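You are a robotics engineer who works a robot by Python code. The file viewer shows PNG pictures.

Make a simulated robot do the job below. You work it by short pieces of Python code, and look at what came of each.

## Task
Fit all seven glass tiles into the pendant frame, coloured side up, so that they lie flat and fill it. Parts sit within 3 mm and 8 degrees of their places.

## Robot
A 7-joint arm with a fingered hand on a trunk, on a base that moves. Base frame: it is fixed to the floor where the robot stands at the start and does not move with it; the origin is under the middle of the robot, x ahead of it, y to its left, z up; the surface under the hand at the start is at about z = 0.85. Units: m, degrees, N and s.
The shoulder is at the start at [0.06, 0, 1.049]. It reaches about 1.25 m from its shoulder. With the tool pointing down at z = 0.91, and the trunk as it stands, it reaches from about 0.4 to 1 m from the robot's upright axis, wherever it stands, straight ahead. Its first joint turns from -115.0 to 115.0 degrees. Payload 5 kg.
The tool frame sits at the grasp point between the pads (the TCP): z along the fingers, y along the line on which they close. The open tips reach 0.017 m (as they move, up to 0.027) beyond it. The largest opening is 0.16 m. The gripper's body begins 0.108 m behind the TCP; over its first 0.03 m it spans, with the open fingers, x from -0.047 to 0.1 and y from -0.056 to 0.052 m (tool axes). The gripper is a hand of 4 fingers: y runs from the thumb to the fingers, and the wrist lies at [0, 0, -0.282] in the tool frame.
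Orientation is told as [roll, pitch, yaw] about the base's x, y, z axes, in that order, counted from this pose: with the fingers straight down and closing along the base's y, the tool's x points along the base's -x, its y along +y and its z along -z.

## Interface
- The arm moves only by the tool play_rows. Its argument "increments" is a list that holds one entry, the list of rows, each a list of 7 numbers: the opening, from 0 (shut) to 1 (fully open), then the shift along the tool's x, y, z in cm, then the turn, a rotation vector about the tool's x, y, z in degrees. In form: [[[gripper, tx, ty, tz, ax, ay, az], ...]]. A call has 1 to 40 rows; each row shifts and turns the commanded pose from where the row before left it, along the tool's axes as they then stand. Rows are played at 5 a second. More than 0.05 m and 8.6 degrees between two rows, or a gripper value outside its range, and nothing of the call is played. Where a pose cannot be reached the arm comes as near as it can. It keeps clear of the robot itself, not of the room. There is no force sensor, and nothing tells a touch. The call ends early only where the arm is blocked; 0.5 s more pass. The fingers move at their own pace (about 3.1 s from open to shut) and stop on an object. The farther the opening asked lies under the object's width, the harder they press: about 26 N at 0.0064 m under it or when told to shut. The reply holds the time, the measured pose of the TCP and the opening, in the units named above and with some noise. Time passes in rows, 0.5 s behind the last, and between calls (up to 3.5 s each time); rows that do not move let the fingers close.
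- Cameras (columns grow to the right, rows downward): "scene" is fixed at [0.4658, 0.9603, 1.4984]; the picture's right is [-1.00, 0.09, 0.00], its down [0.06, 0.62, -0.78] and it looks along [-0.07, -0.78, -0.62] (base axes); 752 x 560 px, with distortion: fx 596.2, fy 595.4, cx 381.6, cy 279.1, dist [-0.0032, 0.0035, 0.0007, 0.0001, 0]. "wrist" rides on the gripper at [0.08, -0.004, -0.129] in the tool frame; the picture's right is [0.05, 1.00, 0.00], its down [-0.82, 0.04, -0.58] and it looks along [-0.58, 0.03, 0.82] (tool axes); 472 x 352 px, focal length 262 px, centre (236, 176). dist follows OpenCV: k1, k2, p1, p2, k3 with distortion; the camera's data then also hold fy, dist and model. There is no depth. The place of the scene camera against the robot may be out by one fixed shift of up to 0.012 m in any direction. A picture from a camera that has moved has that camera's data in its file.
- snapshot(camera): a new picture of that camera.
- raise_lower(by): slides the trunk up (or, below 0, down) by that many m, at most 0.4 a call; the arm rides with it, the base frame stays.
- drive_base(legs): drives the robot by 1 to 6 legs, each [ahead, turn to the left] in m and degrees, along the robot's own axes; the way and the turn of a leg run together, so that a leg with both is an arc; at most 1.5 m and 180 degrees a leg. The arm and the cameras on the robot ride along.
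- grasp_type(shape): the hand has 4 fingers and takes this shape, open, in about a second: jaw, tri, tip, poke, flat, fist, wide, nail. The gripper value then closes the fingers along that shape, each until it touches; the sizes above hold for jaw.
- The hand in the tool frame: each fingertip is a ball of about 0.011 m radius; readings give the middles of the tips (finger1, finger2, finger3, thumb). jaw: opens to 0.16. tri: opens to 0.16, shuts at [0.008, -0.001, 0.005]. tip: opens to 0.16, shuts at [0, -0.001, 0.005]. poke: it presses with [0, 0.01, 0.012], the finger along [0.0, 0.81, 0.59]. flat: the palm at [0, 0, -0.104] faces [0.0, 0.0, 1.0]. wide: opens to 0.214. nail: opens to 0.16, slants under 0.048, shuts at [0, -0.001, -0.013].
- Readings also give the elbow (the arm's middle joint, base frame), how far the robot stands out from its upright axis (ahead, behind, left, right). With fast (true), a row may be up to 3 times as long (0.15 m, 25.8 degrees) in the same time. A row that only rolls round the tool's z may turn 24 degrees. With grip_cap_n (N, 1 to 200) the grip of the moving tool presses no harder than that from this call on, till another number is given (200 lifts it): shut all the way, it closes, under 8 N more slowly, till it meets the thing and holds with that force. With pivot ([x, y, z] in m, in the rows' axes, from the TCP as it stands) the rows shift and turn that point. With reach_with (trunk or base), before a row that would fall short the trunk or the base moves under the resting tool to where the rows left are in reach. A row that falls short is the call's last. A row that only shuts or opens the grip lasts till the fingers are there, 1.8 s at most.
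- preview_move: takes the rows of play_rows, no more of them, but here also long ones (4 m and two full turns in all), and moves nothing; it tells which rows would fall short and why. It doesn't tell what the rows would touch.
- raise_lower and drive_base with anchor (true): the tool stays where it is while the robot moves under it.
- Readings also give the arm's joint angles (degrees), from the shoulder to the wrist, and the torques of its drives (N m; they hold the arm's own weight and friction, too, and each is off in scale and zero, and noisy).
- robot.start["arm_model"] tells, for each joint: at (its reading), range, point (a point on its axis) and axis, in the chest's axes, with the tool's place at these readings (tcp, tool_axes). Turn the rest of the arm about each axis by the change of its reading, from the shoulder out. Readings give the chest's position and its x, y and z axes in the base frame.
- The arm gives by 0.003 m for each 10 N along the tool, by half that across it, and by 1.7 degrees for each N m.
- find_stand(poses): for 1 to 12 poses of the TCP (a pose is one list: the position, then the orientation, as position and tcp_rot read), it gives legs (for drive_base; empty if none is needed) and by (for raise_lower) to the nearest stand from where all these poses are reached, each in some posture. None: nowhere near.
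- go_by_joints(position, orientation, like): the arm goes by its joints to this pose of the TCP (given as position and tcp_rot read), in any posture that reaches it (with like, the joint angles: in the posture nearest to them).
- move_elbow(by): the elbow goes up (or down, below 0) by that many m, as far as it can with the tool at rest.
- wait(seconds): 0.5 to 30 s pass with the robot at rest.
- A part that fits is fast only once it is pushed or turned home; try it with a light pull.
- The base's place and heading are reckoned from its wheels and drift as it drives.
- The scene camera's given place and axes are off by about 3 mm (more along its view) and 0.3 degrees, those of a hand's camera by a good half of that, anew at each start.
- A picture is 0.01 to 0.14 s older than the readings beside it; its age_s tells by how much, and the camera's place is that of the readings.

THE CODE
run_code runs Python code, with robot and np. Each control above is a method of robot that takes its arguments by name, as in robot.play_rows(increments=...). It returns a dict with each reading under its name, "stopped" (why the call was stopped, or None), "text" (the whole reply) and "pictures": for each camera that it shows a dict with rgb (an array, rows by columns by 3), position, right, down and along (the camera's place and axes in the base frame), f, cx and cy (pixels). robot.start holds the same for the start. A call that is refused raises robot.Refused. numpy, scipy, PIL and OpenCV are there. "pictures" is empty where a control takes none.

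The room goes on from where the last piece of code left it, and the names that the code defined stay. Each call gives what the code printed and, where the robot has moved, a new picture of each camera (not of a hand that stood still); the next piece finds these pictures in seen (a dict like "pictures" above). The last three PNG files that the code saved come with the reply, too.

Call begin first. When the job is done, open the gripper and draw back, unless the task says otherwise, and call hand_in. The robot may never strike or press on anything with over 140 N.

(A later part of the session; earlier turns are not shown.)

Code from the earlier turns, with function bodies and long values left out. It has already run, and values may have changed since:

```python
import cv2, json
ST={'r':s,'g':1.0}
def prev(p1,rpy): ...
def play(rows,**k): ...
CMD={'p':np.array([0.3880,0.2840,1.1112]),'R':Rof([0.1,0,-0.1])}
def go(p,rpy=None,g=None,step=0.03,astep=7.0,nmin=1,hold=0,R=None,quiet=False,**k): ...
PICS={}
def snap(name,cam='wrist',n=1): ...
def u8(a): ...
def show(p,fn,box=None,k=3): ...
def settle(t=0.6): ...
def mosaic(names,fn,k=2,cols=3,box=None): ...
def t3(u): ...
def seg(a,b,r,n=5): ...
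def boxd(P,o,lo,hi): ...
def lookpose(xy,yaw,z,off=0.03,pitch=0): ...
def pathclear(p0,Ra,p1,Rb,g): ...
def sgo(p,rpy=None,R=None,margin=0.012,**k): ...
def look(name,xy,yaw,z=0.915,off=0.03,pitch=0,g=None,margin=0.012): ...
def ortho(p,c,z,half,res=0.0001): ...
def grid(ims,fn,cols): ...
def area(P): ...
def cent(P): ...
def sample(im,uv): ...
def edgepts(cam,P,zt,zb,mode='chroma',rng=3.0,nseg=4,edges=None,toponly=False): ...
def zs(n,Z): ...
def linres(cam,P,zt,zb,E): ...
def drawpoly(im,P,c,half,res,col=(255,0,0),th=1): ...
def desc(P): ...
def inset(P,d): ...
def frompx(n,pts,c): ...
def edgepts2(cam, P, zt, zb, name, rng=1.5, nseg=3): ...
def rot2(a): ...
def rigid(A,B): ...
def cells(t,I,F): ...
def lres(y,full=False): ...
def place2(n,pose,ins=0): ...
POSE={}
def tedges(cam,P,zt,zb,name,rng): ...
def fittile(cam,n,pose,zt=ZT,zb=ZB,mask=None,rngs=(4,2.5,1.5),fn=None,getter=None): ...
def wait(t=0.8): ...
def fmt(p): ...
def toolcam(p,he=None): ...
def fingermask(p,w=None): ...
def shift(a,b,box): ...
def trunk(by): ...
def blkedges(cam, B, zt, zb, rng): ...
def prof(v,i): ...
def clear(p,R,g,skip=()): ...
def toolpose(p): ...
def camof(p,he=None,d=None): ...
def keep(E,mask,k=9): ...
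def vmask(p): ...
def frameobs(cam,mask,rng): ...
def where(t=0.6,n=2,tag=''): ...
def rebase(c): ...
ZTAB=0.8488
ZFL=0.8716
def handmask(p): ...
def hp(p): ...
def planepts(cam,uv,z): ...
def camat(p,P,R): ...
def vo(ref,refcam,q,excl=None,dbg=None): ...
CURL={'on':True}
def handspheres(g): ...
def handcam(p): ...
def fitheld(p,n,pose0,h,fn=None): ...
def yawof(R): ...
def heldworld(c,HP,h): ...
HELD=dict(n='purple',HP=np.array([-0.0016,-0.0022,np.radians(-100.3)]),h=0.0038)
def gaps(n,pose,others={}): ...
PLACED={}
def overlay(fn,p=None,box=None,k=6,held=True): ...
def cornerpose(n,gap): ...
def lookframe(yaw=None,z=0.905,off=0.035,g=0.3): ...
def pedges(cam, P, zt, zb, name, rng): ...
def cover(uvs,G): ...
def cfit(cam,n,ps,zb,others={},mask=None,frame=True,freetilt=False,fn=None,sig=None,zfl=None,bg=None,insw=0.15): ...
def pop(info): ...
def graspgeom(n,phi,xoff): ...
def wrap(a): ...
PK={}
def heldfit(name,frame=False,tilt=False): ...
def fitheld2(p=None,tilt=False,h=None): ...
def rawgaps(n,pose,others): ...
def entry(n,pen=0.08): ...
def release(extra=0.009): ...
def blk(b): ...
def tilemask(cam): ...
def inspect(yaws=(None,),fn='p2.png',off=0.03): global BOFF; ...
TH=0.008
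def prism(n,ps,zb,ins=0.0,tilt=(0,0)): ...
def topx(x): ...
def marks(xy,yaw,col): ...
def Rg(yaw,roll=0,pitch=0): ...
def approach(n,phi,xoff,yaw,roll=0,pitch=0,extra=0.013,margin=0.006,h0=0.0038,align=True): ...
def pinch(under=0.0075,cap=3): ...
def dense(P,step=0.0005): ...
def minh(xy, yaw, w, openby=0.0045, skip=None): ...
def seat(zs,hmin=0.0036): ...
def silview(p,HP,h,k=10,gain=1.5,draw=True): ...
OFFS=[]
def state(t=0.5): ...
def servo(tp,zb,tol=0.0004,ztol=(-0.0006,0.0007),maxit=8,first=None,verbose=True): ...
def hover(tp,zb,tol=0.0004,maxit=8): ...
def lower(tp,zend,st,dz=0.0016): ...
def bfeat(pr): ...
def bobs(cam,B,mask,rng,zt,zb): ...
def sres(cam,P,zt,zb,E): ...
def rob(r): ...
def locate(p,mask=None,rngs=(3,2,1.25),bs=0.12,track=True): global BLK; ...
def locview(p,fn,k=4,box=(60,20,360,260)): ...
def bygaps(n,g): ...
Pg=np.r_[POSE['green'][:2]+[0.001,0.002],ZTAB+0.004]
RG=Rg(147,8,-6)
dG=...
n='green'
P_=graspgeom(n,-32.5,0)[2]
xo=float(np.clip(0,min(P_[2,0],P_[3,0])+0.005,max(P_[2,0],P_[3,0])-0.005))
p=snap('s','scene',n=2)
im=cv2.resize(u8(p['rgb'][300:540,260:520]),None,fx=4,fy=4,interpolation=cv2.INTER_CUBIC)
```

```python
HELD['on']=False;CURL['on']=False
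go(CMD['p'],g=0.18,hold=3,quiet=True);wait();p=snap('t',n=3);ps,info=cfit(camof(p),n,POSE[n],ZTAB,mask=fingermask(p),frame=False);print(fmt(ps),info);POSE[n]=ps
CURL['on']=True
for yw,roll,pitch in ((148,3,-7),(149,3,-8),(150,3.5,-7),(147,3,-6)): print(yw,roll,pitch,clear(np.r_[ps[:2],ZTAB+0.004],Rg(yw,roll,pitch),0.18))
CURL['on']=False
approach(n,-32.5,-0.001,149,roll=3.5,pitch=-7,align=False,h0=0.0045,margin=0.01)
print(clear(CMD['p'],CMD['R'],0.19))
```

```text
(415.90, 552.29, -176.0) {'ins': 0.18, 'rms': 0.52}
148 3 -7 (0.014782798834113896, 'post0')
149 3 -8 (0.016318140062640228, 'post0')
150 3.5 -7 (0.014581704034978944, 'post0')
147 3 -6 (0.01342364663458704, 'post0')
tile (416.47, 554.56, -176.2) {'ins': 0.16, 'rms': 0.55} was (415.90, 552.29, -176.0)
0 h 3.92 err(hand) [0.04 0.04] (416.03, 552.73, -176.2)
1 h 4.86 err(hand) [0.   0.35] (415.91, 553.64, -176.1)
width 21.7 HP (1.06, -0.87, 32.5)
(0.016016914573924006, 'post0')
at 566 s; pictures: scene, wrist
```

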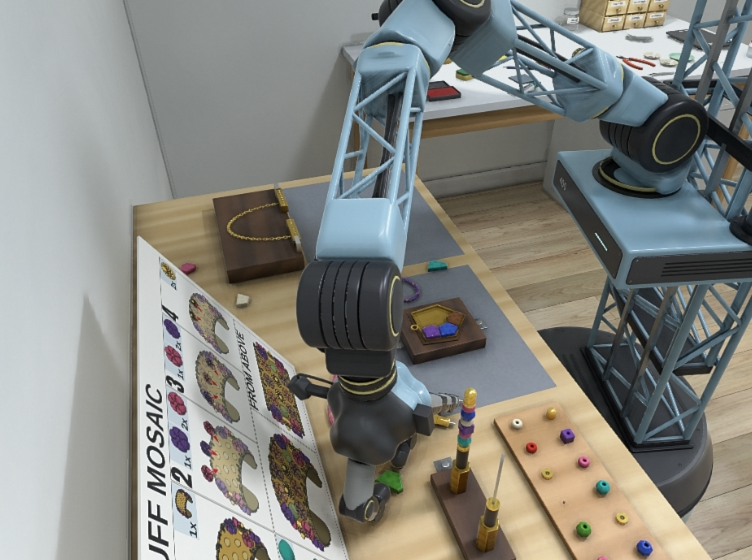

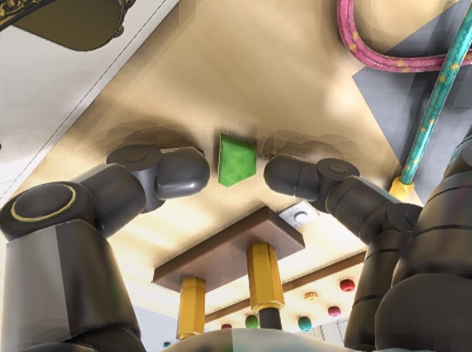

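```python
p0=PICS['pre'];c0=camof(p0);z0=CMD['p'][2];xy=CMD['p'][:2].copy()
for dz in (-0.002,-0.003,-0.004,-0.005,-0.006):
    go([*xy,z0+dz],quiet=True);wait(0.5);q=snap('t',n=2);c=vo(p0,c0,q);print(dz,'vo dz',round((c['P'][2]-c0['P'][2])*1e3,2),'read h',round((camof(q)['P'][2]-ZTAB)*1e3,2),ST['r']['joint torques'][1])
    if (c['P'][2]-c0['P'][2])-dz>0.0017: break
zt_=c['P'][2]
go([*xy,z0-0.0007],quiet=True,step=0.002);wait(0.5);q=snap('pre',n=3);c=vo(p0,c0,q);print('above touch',(c['P'][2]-zt_)*1e3)
```

```text
-0.002 vo dz -1.87 read h 2.47 -51.01
-0.003 vo dz -3.15 read h 0.45 -50.29
-0.004 vo dz -3.43 read h 0.42 -48.16
-0.005 vo dz -3.47 read h 0.51 -47.12
-0.006 vo dz -4.27 read h 0.32 -45.23
above touch 3.426982050806271
at 572 s; pictures: scene, wrist
```

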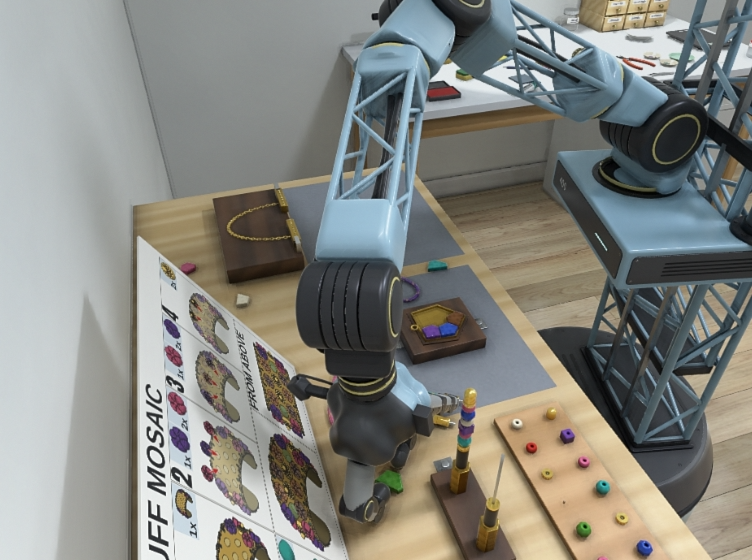

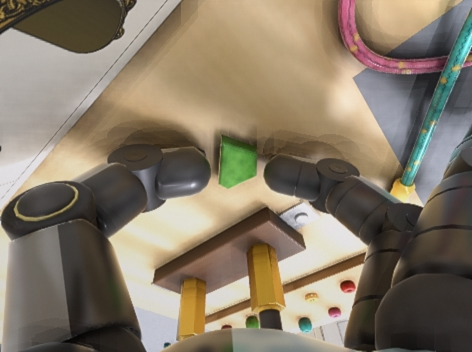

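```python
PK['h']=0.0042
pinch(cap=4)
```

```text
asked 7.7 width 0.0133 [[0.0307, 0.1077, -0.0019], [0.0003, 0.0168, -0.0107], [-0.0293, 0.1055, -0.001], [-0.0004, -0.021, -0.014]] [0.4157, 0.5523, 0.853] [3.8, -6.8, 148.9]
0.0133 [[0.0301, 0.1056, -0.001], [0.0003, 0.0168, -0.0107], [-0.0296, 0.1055, -0.0017], [-0.0004, -0.021, -0.014]]
pre (1.09, -0.70, 34.8) {'ins': 0.3, 'rms': 0.7}
closed (1.18, -2.29, 34.1) {'ins': 0.3, 'rms': 0.73}
lifted (1.67, -2.77, 32.4) {'ins': 0.35, 'rms': 0.67}
at 578 s; pictures: scene, wrist, p1.png
```

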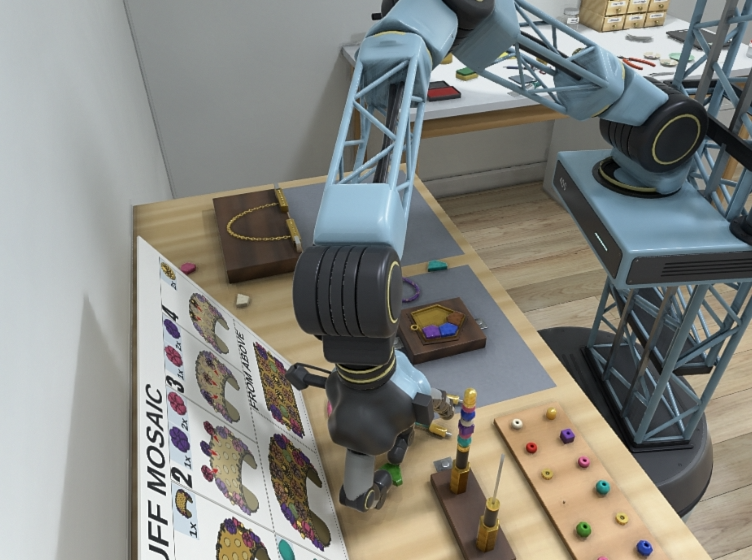

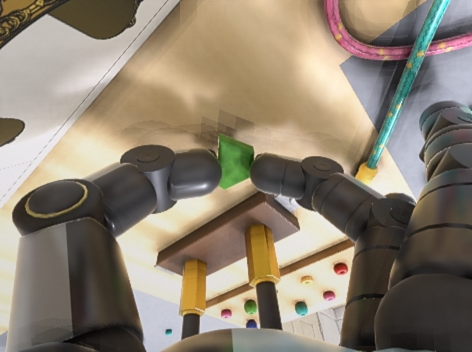

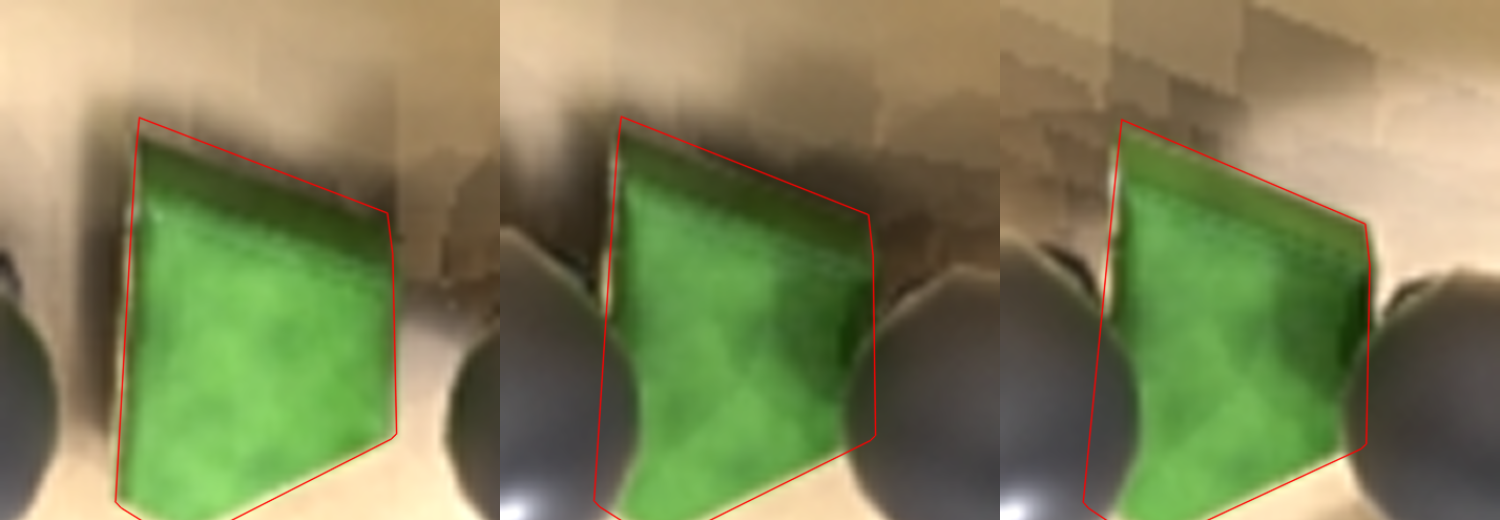

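```python
sgo(CMD['p']+0.11*dG,step=0.01,margin=0.012,quiet=True)
sgo([0.40,0.40,0.95],R=Rg(115,2,-3),step=0.012,astep=4,quiet=True)
sgo([0.36,0.33,0.93],[0,0,45],step=0.012,astep=5,quiet=True);print(ST['r']['width'])
def seatspot(n,yaw,HP):
    best=[]
    for x in np.arange(0.30,0.345,0.002):
        for y in np.arange(0.275,0.315,0.002):
            ps=np.r_[np.array([x,y])+rot2(np.radians(yaw))@HP[:2],np.radians(yaw)+HP[2]]
            g=rawgaps(n,ps,PLACED).min()
            if g>1.5:
                m=minh(np.array([x,y]),yaw,PK['w'],0)[0];best.append((round(min(g,4)-max(0,m*1e3-2.5)*2,2),round(g,1),m,round(x,3),round(y,3)))
    return sorted(best)[::-1][:3]
yp=-32.5;sp=seatspot(n,yp,HELD['HP']);print(sp)
sgo([*sp[0][3:],0.92],[0,0,yp],step=0.012,astep=5,quiet=True)
sgo([*sp[0][3:],0.888],step=0.006,margin=0.003,quiet=True);c=where();print(ST['r']['width'],ST['r']['joint angles'])
b,i=fitheld2();pop(i);print(fmt(b),i);HELD['HP']=b
locview(PICS['t'],'p2.png',k=3)
```

```text
0.0145
[(np.float64(-1.69), np.float64(2.3), 0.0045, np.float64(0.338), np.float64(0.297)), (np.float64(-2.02), np.float64(3.0), 0.005, np.float64(0.336), np.float64(0.297)), (np.float64(-2.05), np.float64(1.8), 0.0044, np.float64(0.334), np.float64(0.295))]
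 true-cmd [0.14 0.04 0.68] [ 0.15 -0.21 -0.05] true [18.04 -5.99 12.88] 0.07
0.0134 [-12.8, 21.0, 24.6, 121.3, -13.5, 40.0, -11.3]
(1.69, -2.73, 34.2) {'ins': -0.06, 'rms': 0.56}
at 592 s; pictures: scene, wrist, p2.png
```

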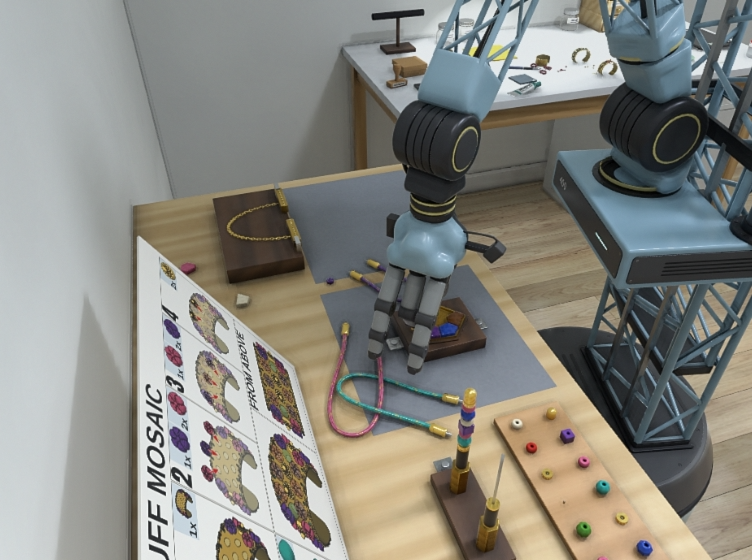

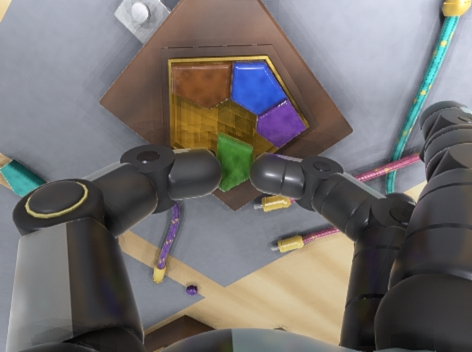

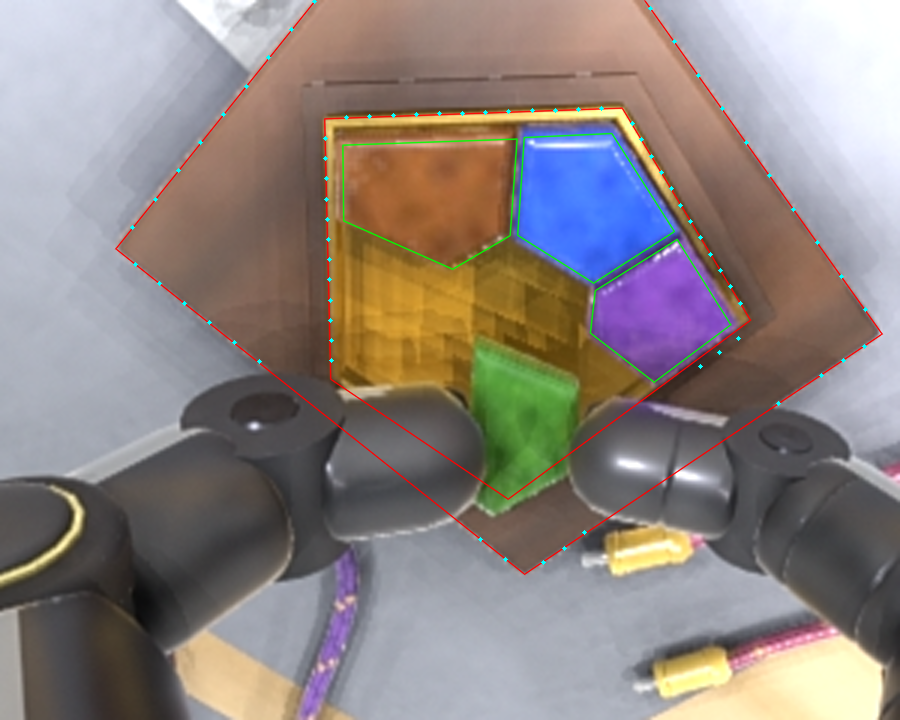

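```python
allb=[]
for yw in (-110,-95,-80,-65,-50,-15,0,20,40):
    sp=seatspot(n,yw,HELD['HP'])
    if sp: allb.append((sp[0][0]-0.01*abs(yw+32),yw,[float(v) for v in sp[0]]))
print(sorted(allb)[::-1][:4])
_,yw,sp=sorted(allb)[-1]
if sp[2]<0.0035:
    sgo([*sp[3:],0.895],[0,0,yw],step=0.006,astep=5,margin=0.002,quiet=True);OFFS.clear();c,ps,z=state()
    go(CMD['p']+np.r_[np.array(sp[3:])-c['P'][:2],-0.008],quiet=True,step=0.004);c,ps,z=state();print(gaps(n,ps,PLACED),minh(c['P'][:2],yw,PK['w'],0))
    seat(ZFL)
    grid([silview(PICS['pressed'],HELD['HP'],HELD['h'],k=8),silview(PICS['seated'],HELD['HP'],HELD['h'],k=8)],'p1.png',2)
```

```text
[(np.float64(3.6599999999999997), -50, [3.84, 3.8, 0.0023, 0.33, 0.297]), (np.float64(3.2399999999999998), -65, [3.57, 3.6, 0.0021, 0.328, 0.295]), (np.float64(0.30000000000000004), -80, [0.78, 2.4, 0.0033, 0.332, 0.293]), (-0.12, 20, [0.4, 5.7, 0.0043, 0.328, 0.289])]
{'purple': 4.54, 'brown': 3.22} (0.0024, 'purple')
 true-cmd [-1.42  0.24  2.04] [-0.   -0.27  0.13] true [ 9.29 -6.13 13.24] 0.04
cmd h 7.5 h 7.03 0.0134 -32.55
cmd h 6.0 h 5.94 0.0133 -32.44
cmd h 5.0 h 5.92 0.0131 -31.74
cmd h 4.0 h 4.62 0.0131 -32.09
cmd h 3.0 h 3.86 0.0131 -30.78
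pressed (2.87, -2.67, 33.9) {'ins': -0.08, 'rms': 0.95}
 true-cmd [-1.67  0.25  1.2 ] [-0.03 -0.24  0.13] true [ 9.04 -6.12  9.7 ] 0.04
lifted (3.00, -2.67, 34.0) {'ins': -0.26, 'rms': 0.82} h 0.003959815732018102
at 603 s; pictures: scene, wrist, p1.png
```

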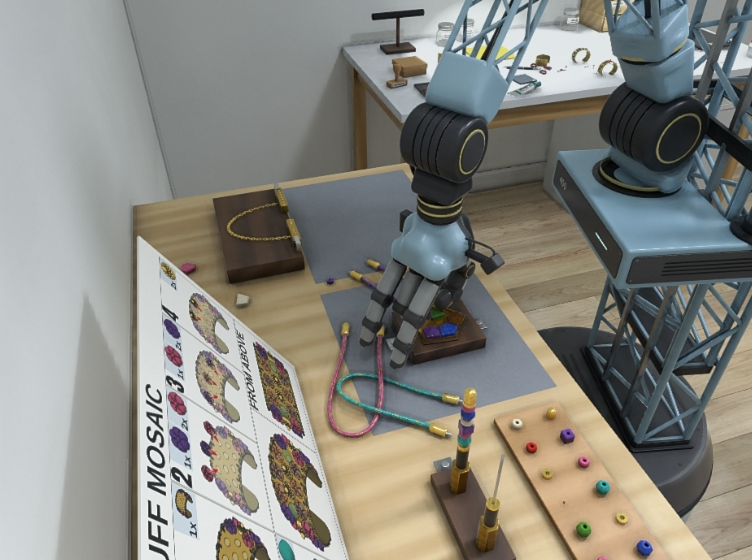

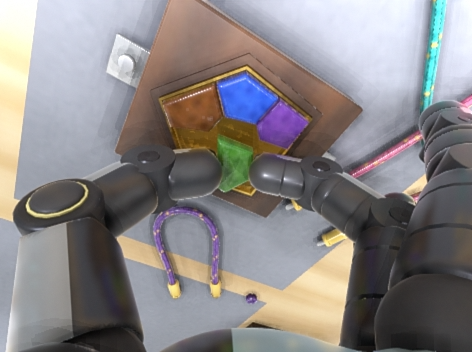

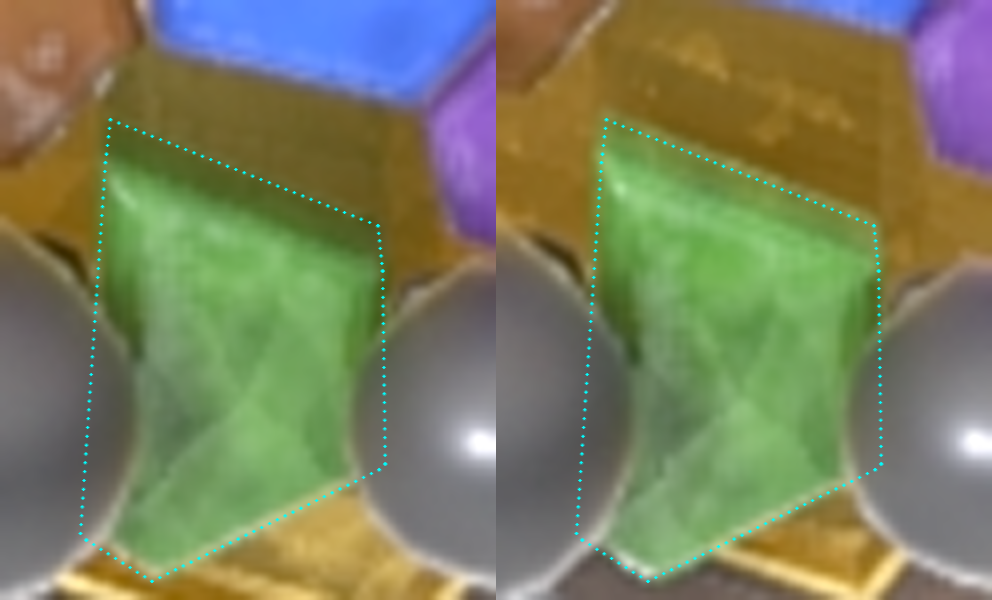

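```python
HELD['HP']=np.array([0.00293,-0.00267,np.radians(34.0)]);HELD['h']=0.004
tp=entry(n,pen=0.012);tf=bygaps(n,{1:0.1,2:0.2})
def tcpfor(ps): y=ps[2]-HELD['HP'][2];return ps[:2]-rot2(y)@HELD['HP'][:2],np.degrees(y)
print(minh(*tcpfor(tp),PK['w']),minh(*tcpfor(tf),PK['w']),gaps(n,tf,PLACED))
st=hover(tp,ZFL+TH+0.0012,tol=0.0006,maxit=5)
overlay('p2.png',k=5)
```

```text
entry [ 4.94  2.72 -0.  ] {'w2': 1.53, 'brown': 1.53}
(0.0053, 'purple') (0.0043, 'rim') {'w1': 0.1, 'w2': 0.2, 'brown': 1.23}
0 err [ 1.08 -0.93] -0.3 above floor 11.51 {'w2': 0.25, 'brown': 2.84} 0.04
1 err [ 0.22 -0.53] -0.28 above floor 9.65 {'w2': 0.92, 'brown': 2.03} 0.05
at 607 s; pictures: scene, wrist, p2.png
```

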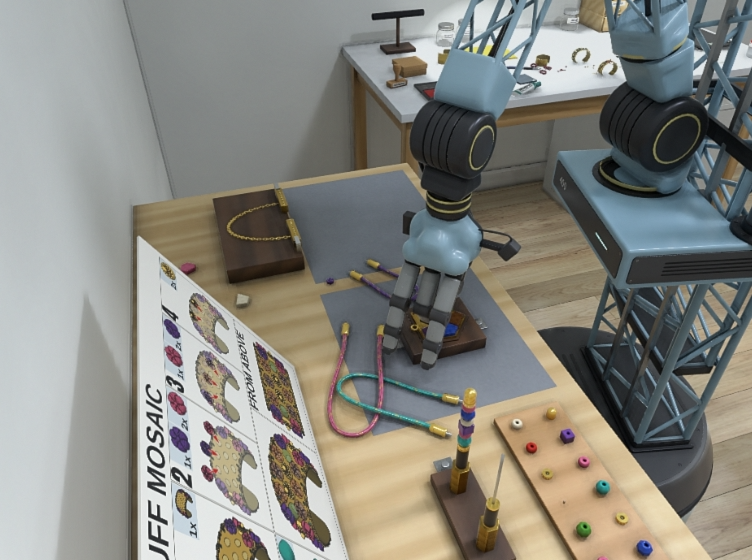

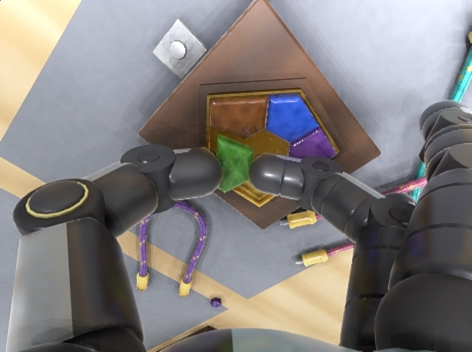

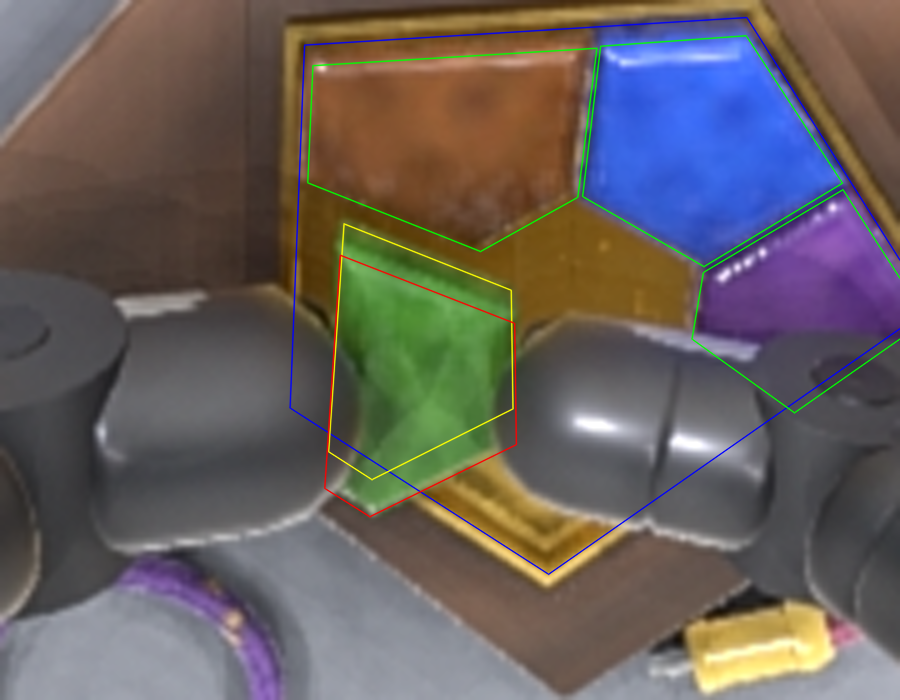

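```python
st=servo(tp,ZFL+0.0058,tol=0.0008,maxit=3,first=st)
st=servo(tp,ZFL+0.0025,tol=0.001,maxit=2,first=st)
print('slide');st=servo((tp+tf)/2,ZFL+0.0018,tol=0.001,maxit=1,first=st)
st=servo(tf,ZFL+0.0012,tol=0.00045,ztol=(-0.0007,0.0008),maxit=4,first=st)
grid([silview(PICS['t'],HELD['HP'],HELD['h'],k=6)],'p1.png',1)
release(0.008);HELD['on']=False
ps_=inspect((-60,90));
```

```text
1 err [-0.15 -0.12] -0.33 above floor 5.51 {'w2': 1.43, 'brown': 1.46} 0.05
1 err [-1.1   0.28] -0.3 above floor 2.92 {'w2': 2.12, 'brown': 0.6} 0.05
2 err [0.16 0.64] -0.24 above floor 2.57 {'w2': 2.05, 'brown': 1.04} 0.08
slide
1 err [-0.85  1.14] -0.27 above floor 2.12 {'w1': 3.26, 'w2': 2.19, 'brown': -0.1} 0.06
1 err [-0.47  1.09] -0.28 above floor 0.76 {'w1': 0.62, 'w2': 1.35, 'brown': 0.0} 0.06
2 err [0.48 0.15] -0.27 above floor 1.58 {'w1': 0.44, 'w2': 0.15, 'brown': 1.32} 0.04
3 err [-0.46  0.4 ] -0.26 above floor 0.52 {'w1': 0.08, 'w2': 0.7, 'brown': 0.59} 0.07
4 err [0.62 0.44] -0.27 above floor 1.21 {'w1': 0.75, 'w2': 0.38, 'brown': 1.16} 0.04
release at (310.09, 281.95, -0.3) 1.21 {'w1': 0.76, 'w2': 0.37, 'brown': 1.17} w 0.0134
locate 0.1 [ 0.26  0.53 -0.37  0.3  -0.53  0.18 -0.13  0.04 -0.02] (41, 46)
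locate 0.1 [ 0.92 -0.22  0.74  0.09 -0.17  0.76 -0.05 -0.12 -0.01] (38, 45)
block offset [ 0.35  0.03 -0.03]
purple off goal [-0.15 -0.7 ] 0.2 moved [ 0.23 -0.2 ] spread [0.72 0.65] {'w3': 0.87, 'w4': 1.25, 'blue': -0.17}
blue off goal [ 1.18 -0.16] 0.2 moved [1.05 0.15] spread [0.26 0.34] {'w0': 1.7, 'w4': 0.83, 'purple': -0.17, 'brown': 0.23}
brown off goal [1.38 0.63] -0.9 moved [0.66 0.45] spread [0.44 0.35] {'w0': 1.3, 'w1': 1.83, 'blue': 0.23, 'green': 0.95}
green off goal [ 0.33 -0.04] 0.8 moved [-0.12  0.01] spread [0.16 0.63] {'w1': 0.54, 'w2': 0.46, 'brown': 0.95}
at 630 s; pictures: scene, wrist, p1.png, p2.png
```

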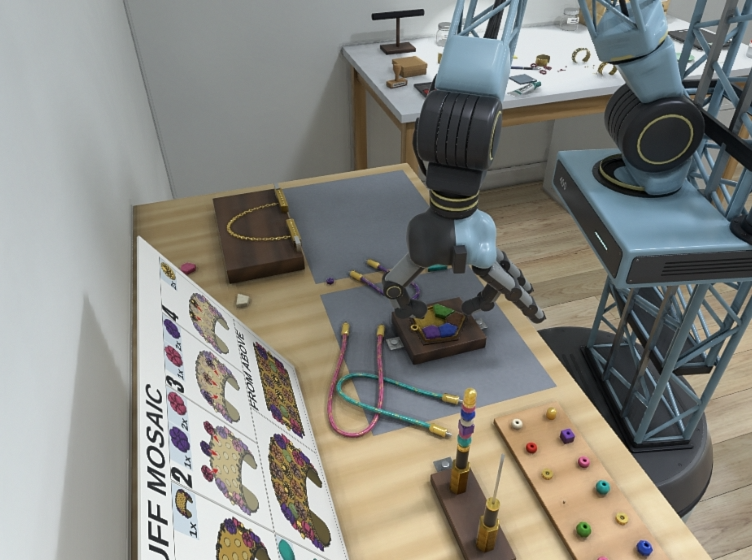

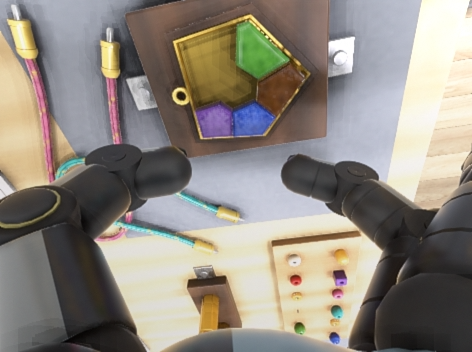

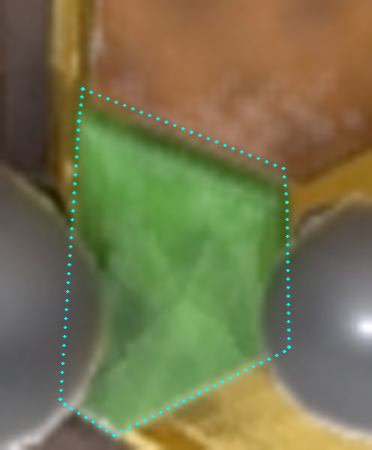

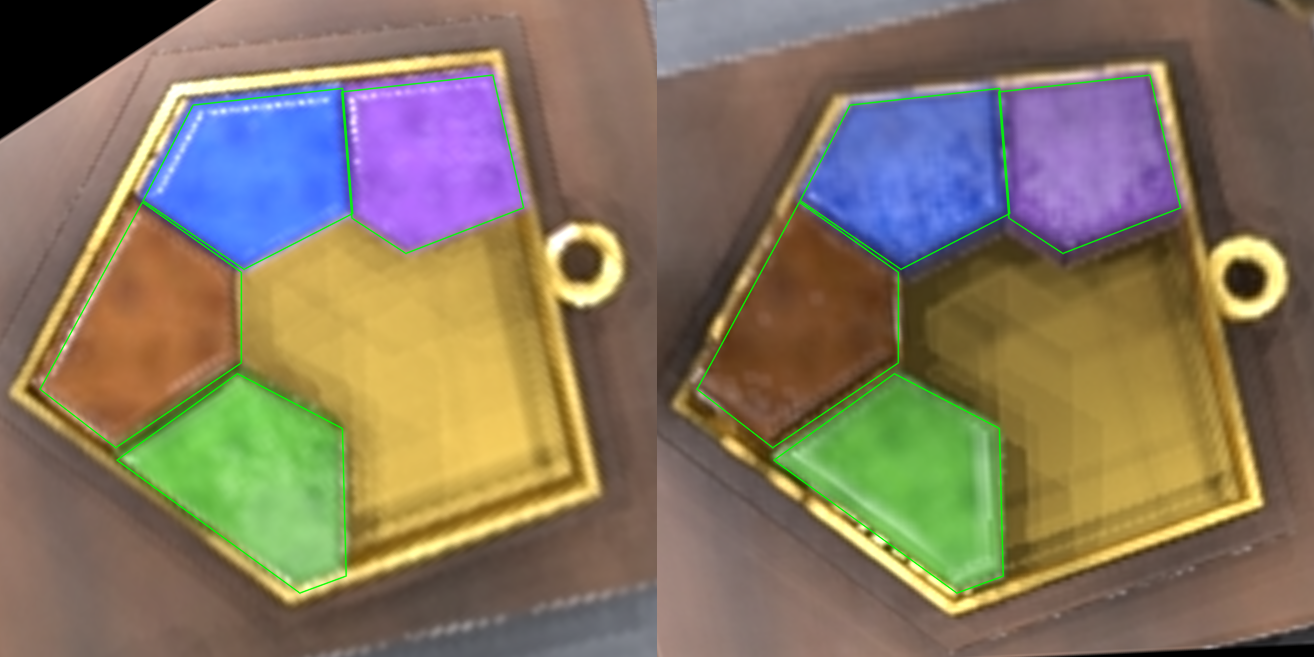

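```python
n='teal';P_=graspgeom(n,19.3,0)[2];print((P_*1e3).round(1));xo=float(P_[2,0]*0.7)
def matbg(p,cam):
    return None
sgo(np.r_[CMD['p'][:2],0.95],margin=0.003,quiet=True);sgo([0.32,0.22,0.96],[0,0,0],g=0.18,quiet=True);sgo([0.30,0.15,0.96],[0,0,-90],quiet=True);sgo([*POSE[n][:2],0.93],[0,0,-173.8],quiet=True)
approach(n,19.3,xo,-173.8,roll=1.0,h0=0.0041)
print(ST['r']['joint angles'])
pinch(cap=3.5)
```

```text
[[ 17.2  -9.2]
 [ 18.3   1.1]
 [ -0.7  13.8]
 [-11.8  10. ]
 [-18.3  -9.2]]
tile (293.69, 135.61, 167.1) {'ins': 0.14, 'rms': 1.44} was (293.32, 133.83, 166.9)
0 h 3.99 err(hand) [ 0.74 -0.28] (293.49, 135.92, 167.0)
width 23.0 HP (1.22, -2.57, -19.3)
[-2.6, 14.5, 18.0, 137.3, -11.4, 29.5, 113.4]
asked 9.0 width 0.0142 [[0.0294, 0.1089, -0.003], [-0.0004, 0.0164, -0.0122], [-0.0297, 0.1088, -0.0034], [0.0, -0.0217, -0.0145]] [0.2951, 0.1336, 0.8529] [1.4, 0.2, -173.5]
0.0142 [[0.0298, 0.1077, -0.0028], [-0.0004, 0.0164, -0.0122], [-0.0304, 0.108, -0.0034], [0.0, -0.0217, -0.0145]]
pre (1.29, -2.54, -19.3) {'ins': 0.08, 'rms': 1.42}
closed (1.24, -4.66, -18.1) {'ins': 0.16, 'rms': 1.25}
lifted (1.25, -5.02, -19.4) {'ins': 0.05, 'rms': 1.29}
at 653 s; pictures: scene, wrist, p1.png
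```

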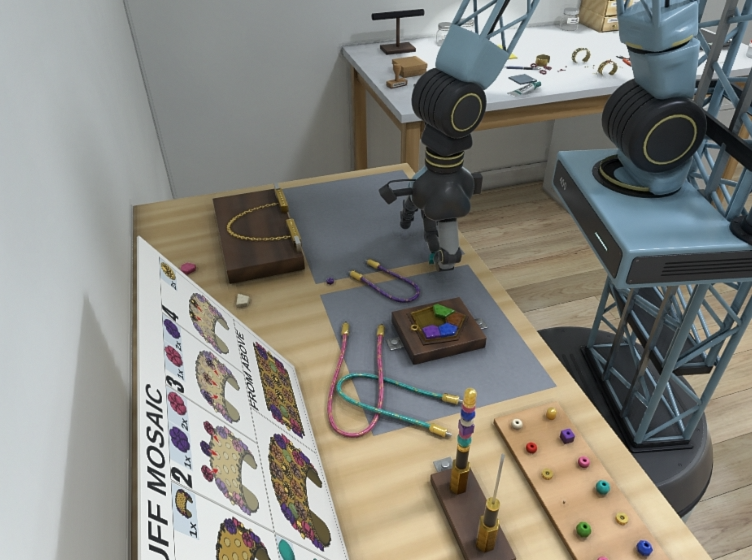

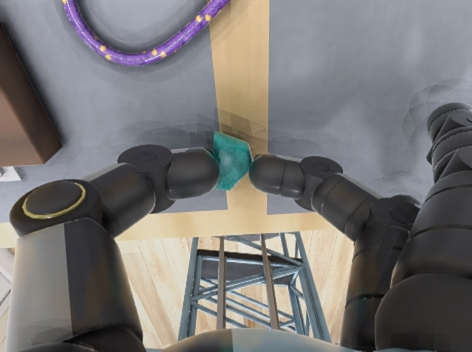

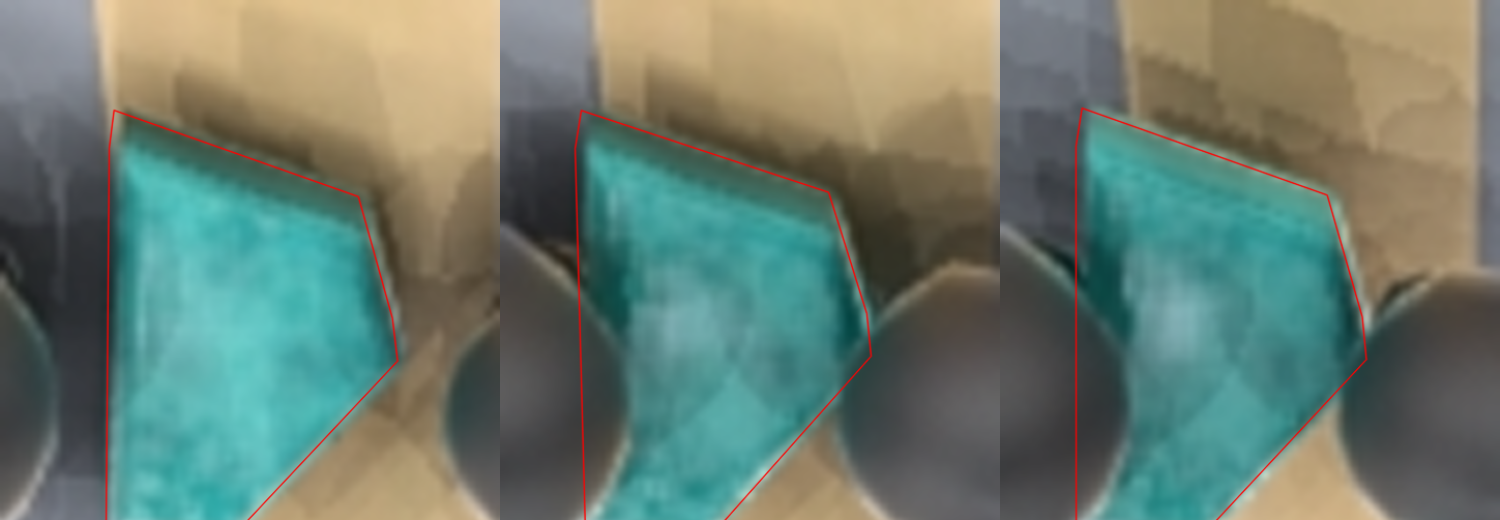

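```python
HELD['h']=0.0041
sgo(np.r_[CMD['p'][:2],0.915],step=0.008,quiet=True,margin=0.005)
sgo([0.31,0.17,0.925],[0,0,-110],step=0.012,astep=5,quiet=True);sgo([0.325,0.22,0.925],[0,0,-45],step=0.012,astep=5,quiet=True)
t1=bygaps(n,{2:1.0,3:-0.3});t2=bygaps(n,{2:1.0,3:0.8});tf=bygaps(n,{2:0.05,3:0.1})
xy,yp=tcpfor(t1);print(gaps(n,t1,PLACED),gaps(n,t2,PLACED),minh(*tcpfor(t2),PK['w']),minh(*tcpfor(tf),PK['w']))
sgo([*xy,0.92],[0,0,yp],step=0.012,astep=5,quiet=True);sgo([*xy,0.889],step=0.006,margin=0.003,quiet=True)
OFFS.clear();st=state();b,i=fitheld2();pop(i);print(fmt(b),fmt(HELD['HP']),i,ST['r']['width'],st[0]['d'].round(1))
grid([silview(PICS['lifted'],HELD['HP'],HELD['h'],k=8,gain=1.2),silview(PICS['t'],HELD['HP'],HELD['h'],k=8)],'p1.png',2);locview(PICS['t'],'p2.png',k=3)
```

```text
{'w2': 1.0, 'w3': -0.3, 'green': 1.48} {'w2': 1.0, 'w3': 0.8, 'green': 0.42} (0.0058, 'purple') (0.0057, 'purple')
(1.17, -4.64, -20.2) (1.25, -5.02, -19.4) {'ins': -0.03, 'rms': 0.71} 0.0142 [-0.2 -0.3 -0.  -0.   0.7  0.2  0.1  0.  -0. ]
at 665 s; pictures: scene, wrist, p1.png, p2.png
```

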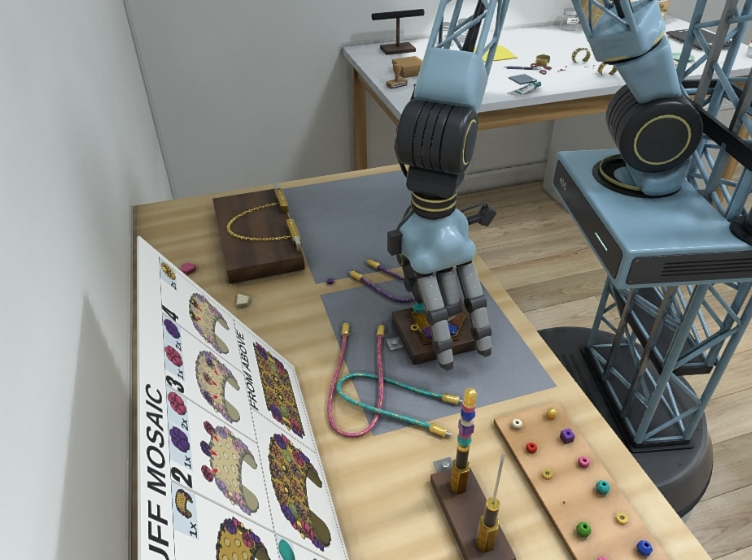

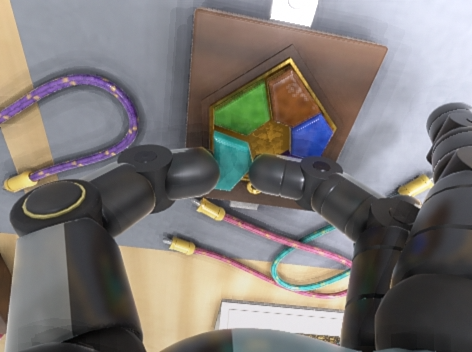

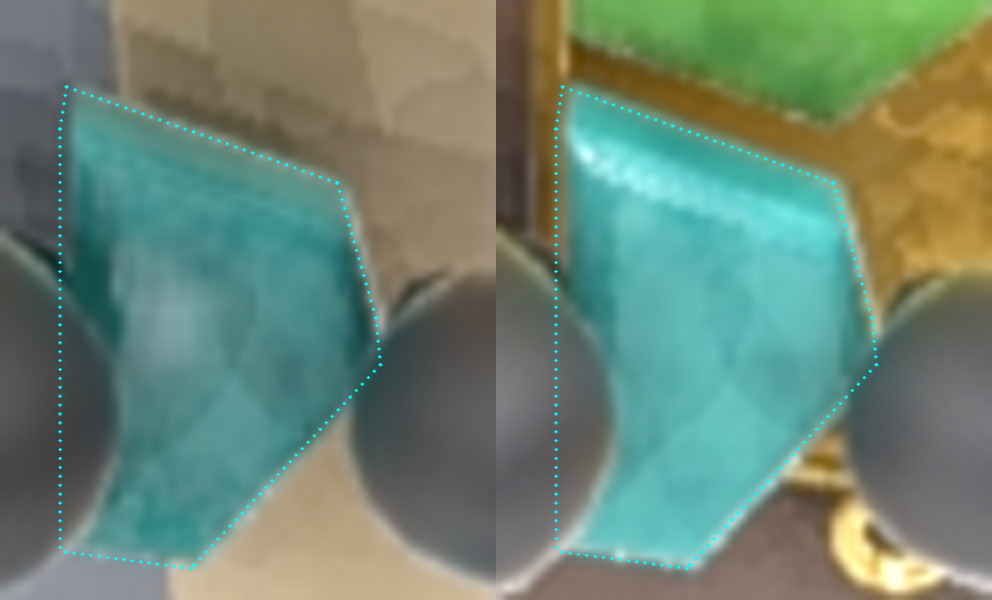

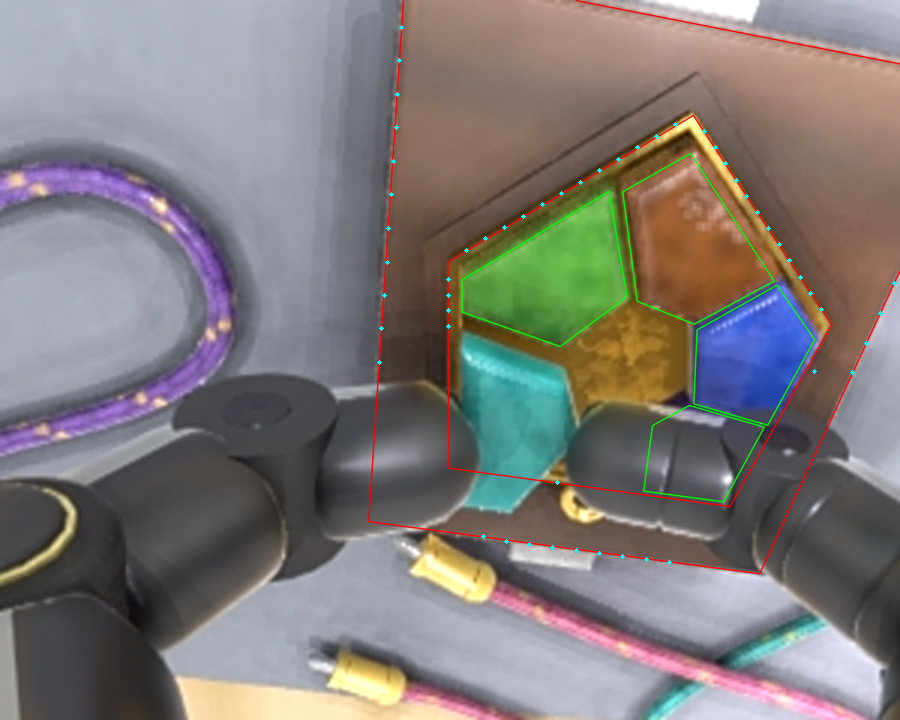

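```python
HELD['HP']=np.array([0.0012,-0.00465,np.radians(-20.0)])
st=servo(t1,ZFL+0.0092,tol=0.0007,maxit=5)
st=servo(t1,ZFL+0.0072,tol=0.001,maxit=2,first=st)
st=servo(t1,ZFL+0.0057,tol=0.001,ztol=(-0.0007,0.0005),maxit=3,first=st)
print('shift');st=servo(t2,ZFL+0.0055,tol=0.00045,ztol=(-0.0008,0.0006),maxit=5,first=st)
im1=silview(PICS['t'],HELD['HP'],HELD['h'],k=6)
g_=gaps(n,st[1],PLACED)
if g_['w2']>0.4 and g_['w3']>0.35:
    print('down');st=servo(t2,ZFL+0.0025,tol=0.001,maxit=2,first=st)
    print('slide');st=servo(tf,ZFL+0.0024,tol=0.00045,ztol=(-0.0007,0.0007),maxit=4,first=st)
grid([im1,silview(PICS['t'],HELD['HP'],HELD['h'],k=6)],'p1.png',2)
```

```text
0 err [-1.01  0.05] -0.42 above floor 13.9 {'w2': 1.26, 'w3': 0.65, 'green': 0.36} 0.04
1 err [-0.61  0.29] -0.45 above floor 9.41 {'w2': 1.34, 'w3': 0.21, 'green': 0.76} 0.06
1 err [ 0.54 -0.54] 0.07 above floor 7.61 {'w2': 0.29, 'w3': -0.72, 'green': 2.02} 0.05
1 err [-0.1   0.83] 0.11 above floor 6.13 {'w2': 1.78, 'w3': -0.4, 'green': 1.42} 0.06
shift
1 err [0.91 1.18] 0.11 above floor 6.13 {'w2': 1.78, 'w3': -0.37, 'green': 1.39} 0.06
2 err [-0.05 -0.06] 0.08 above floor 5.85 {'w2': 0.93, 'w3': 0.85, 'green': 0.39} 0.06
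down
1 err [0.47 0.16] 0.09 above floor 2.61 {'w2': 0.97, 'w3': 0.29, 'green': 0.92} 0.06
slide
1 err [ 0.05 -0.35] 0.12 above floor 2.83 {'w2': -0.33, 'w3': 0.11, 'green': 1.36} 0.07
at 674 s; pictures: scene, wrist, p1.png
```

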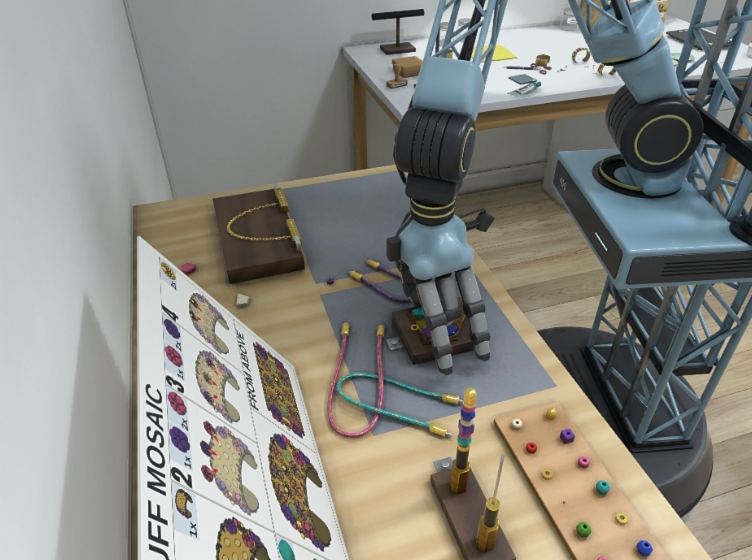

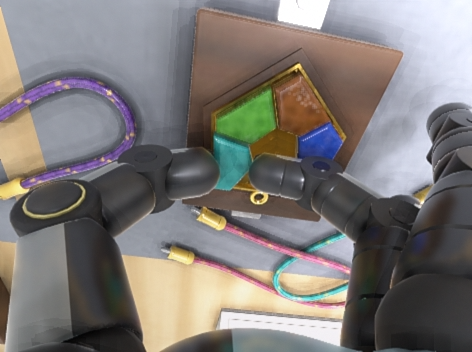

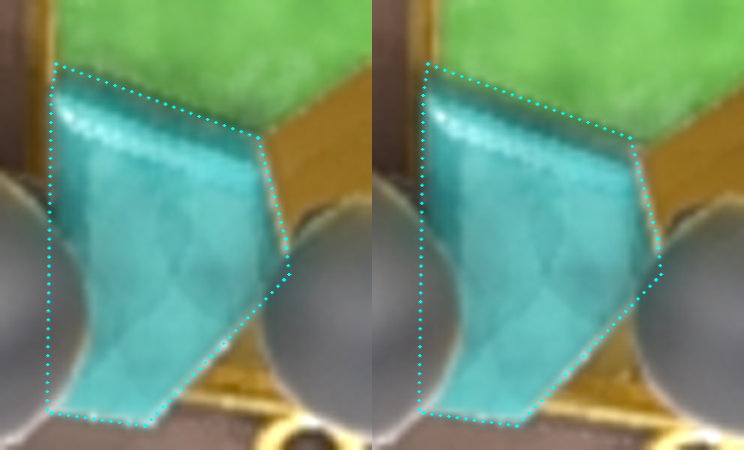

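```python
st=servo(bygaps(n,{2:0.15,3:0.2}),ZFL+0.0019,tol=0.0007,ztol=(-0.0007,0.0005),maxit=3,first=st)
release(0.007);HELD['on']=False
ps_=inspect((-70,90));
```

```text
1 err [-0.76 -0.25] 0.1 above floor 1.63 {'w2': 0.13, 'w3': 0.98, 'green': 0.43} 0.05
2 err [-0.74 -0.22] 0.1 above floor 1.64 {'w2': 0.16, 'w3': 0.96, 'green': 0.45} 0.05
3 err [0.07 0.75] 0.08 above floor 2.48 {'w2': 0.81, 'w3': -0.04, 'green': 1.27} 0.07
release at (338.00, 283.84, 0.1) 2.51 {'w2': 0.8, 'w3': -0.05, 'green': 1.28} w 0.0142
locate 0.09 [-0.48  0.48  0.16  0.53 -0.52 -1.95 -0.43  0.05 -0.07] (34, 42)
locate 0.09 [-0.03 -0.02  0.19  0.13  0.35 -1.26 -0.33 -0.17 -0.1 ] (33, 41)
block offset [-0.03 -0.03 -0.12]
purple off goal [0.17 0.13] 0.6 moved [0.31 0.83] spread [0.14 0.83] {'w3': 0.31, 'w4': 0.39, 'blue': 0.44}
blue off goal [0.87 0.36] 0.4 moved [-0.31  0.52] spread [0.01 1.1 ] {'w0': 1.17, 'w4': 0.24, 'purple': 0.44, 'brown': 0.83}
brown off goal [1.23 0.4 ] -0.3 moved [-0.15 -0.22] spread [0.16 0.06] {'w0': 1.42, 'w1': 1.62, 'blue': 0.83, 'green': 0.97}
green off goal [ 0.51 -0.04] 1.2 moved [ 0.18 -0.  ] spread [0.72 0.4 ] {'w1': 0.51, 'w2': 0.4, 'brown': 0.97, 'teal': 0.72}
teal off goal [0.23 0.12] 0.4 moved [-0.33 -0.32] spread [0.36 0.42] {'w2': 0.53, 'w3': 0.31, 'green': 0.72}
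at 693 s; pictures: scene, wrist, p2.png
```

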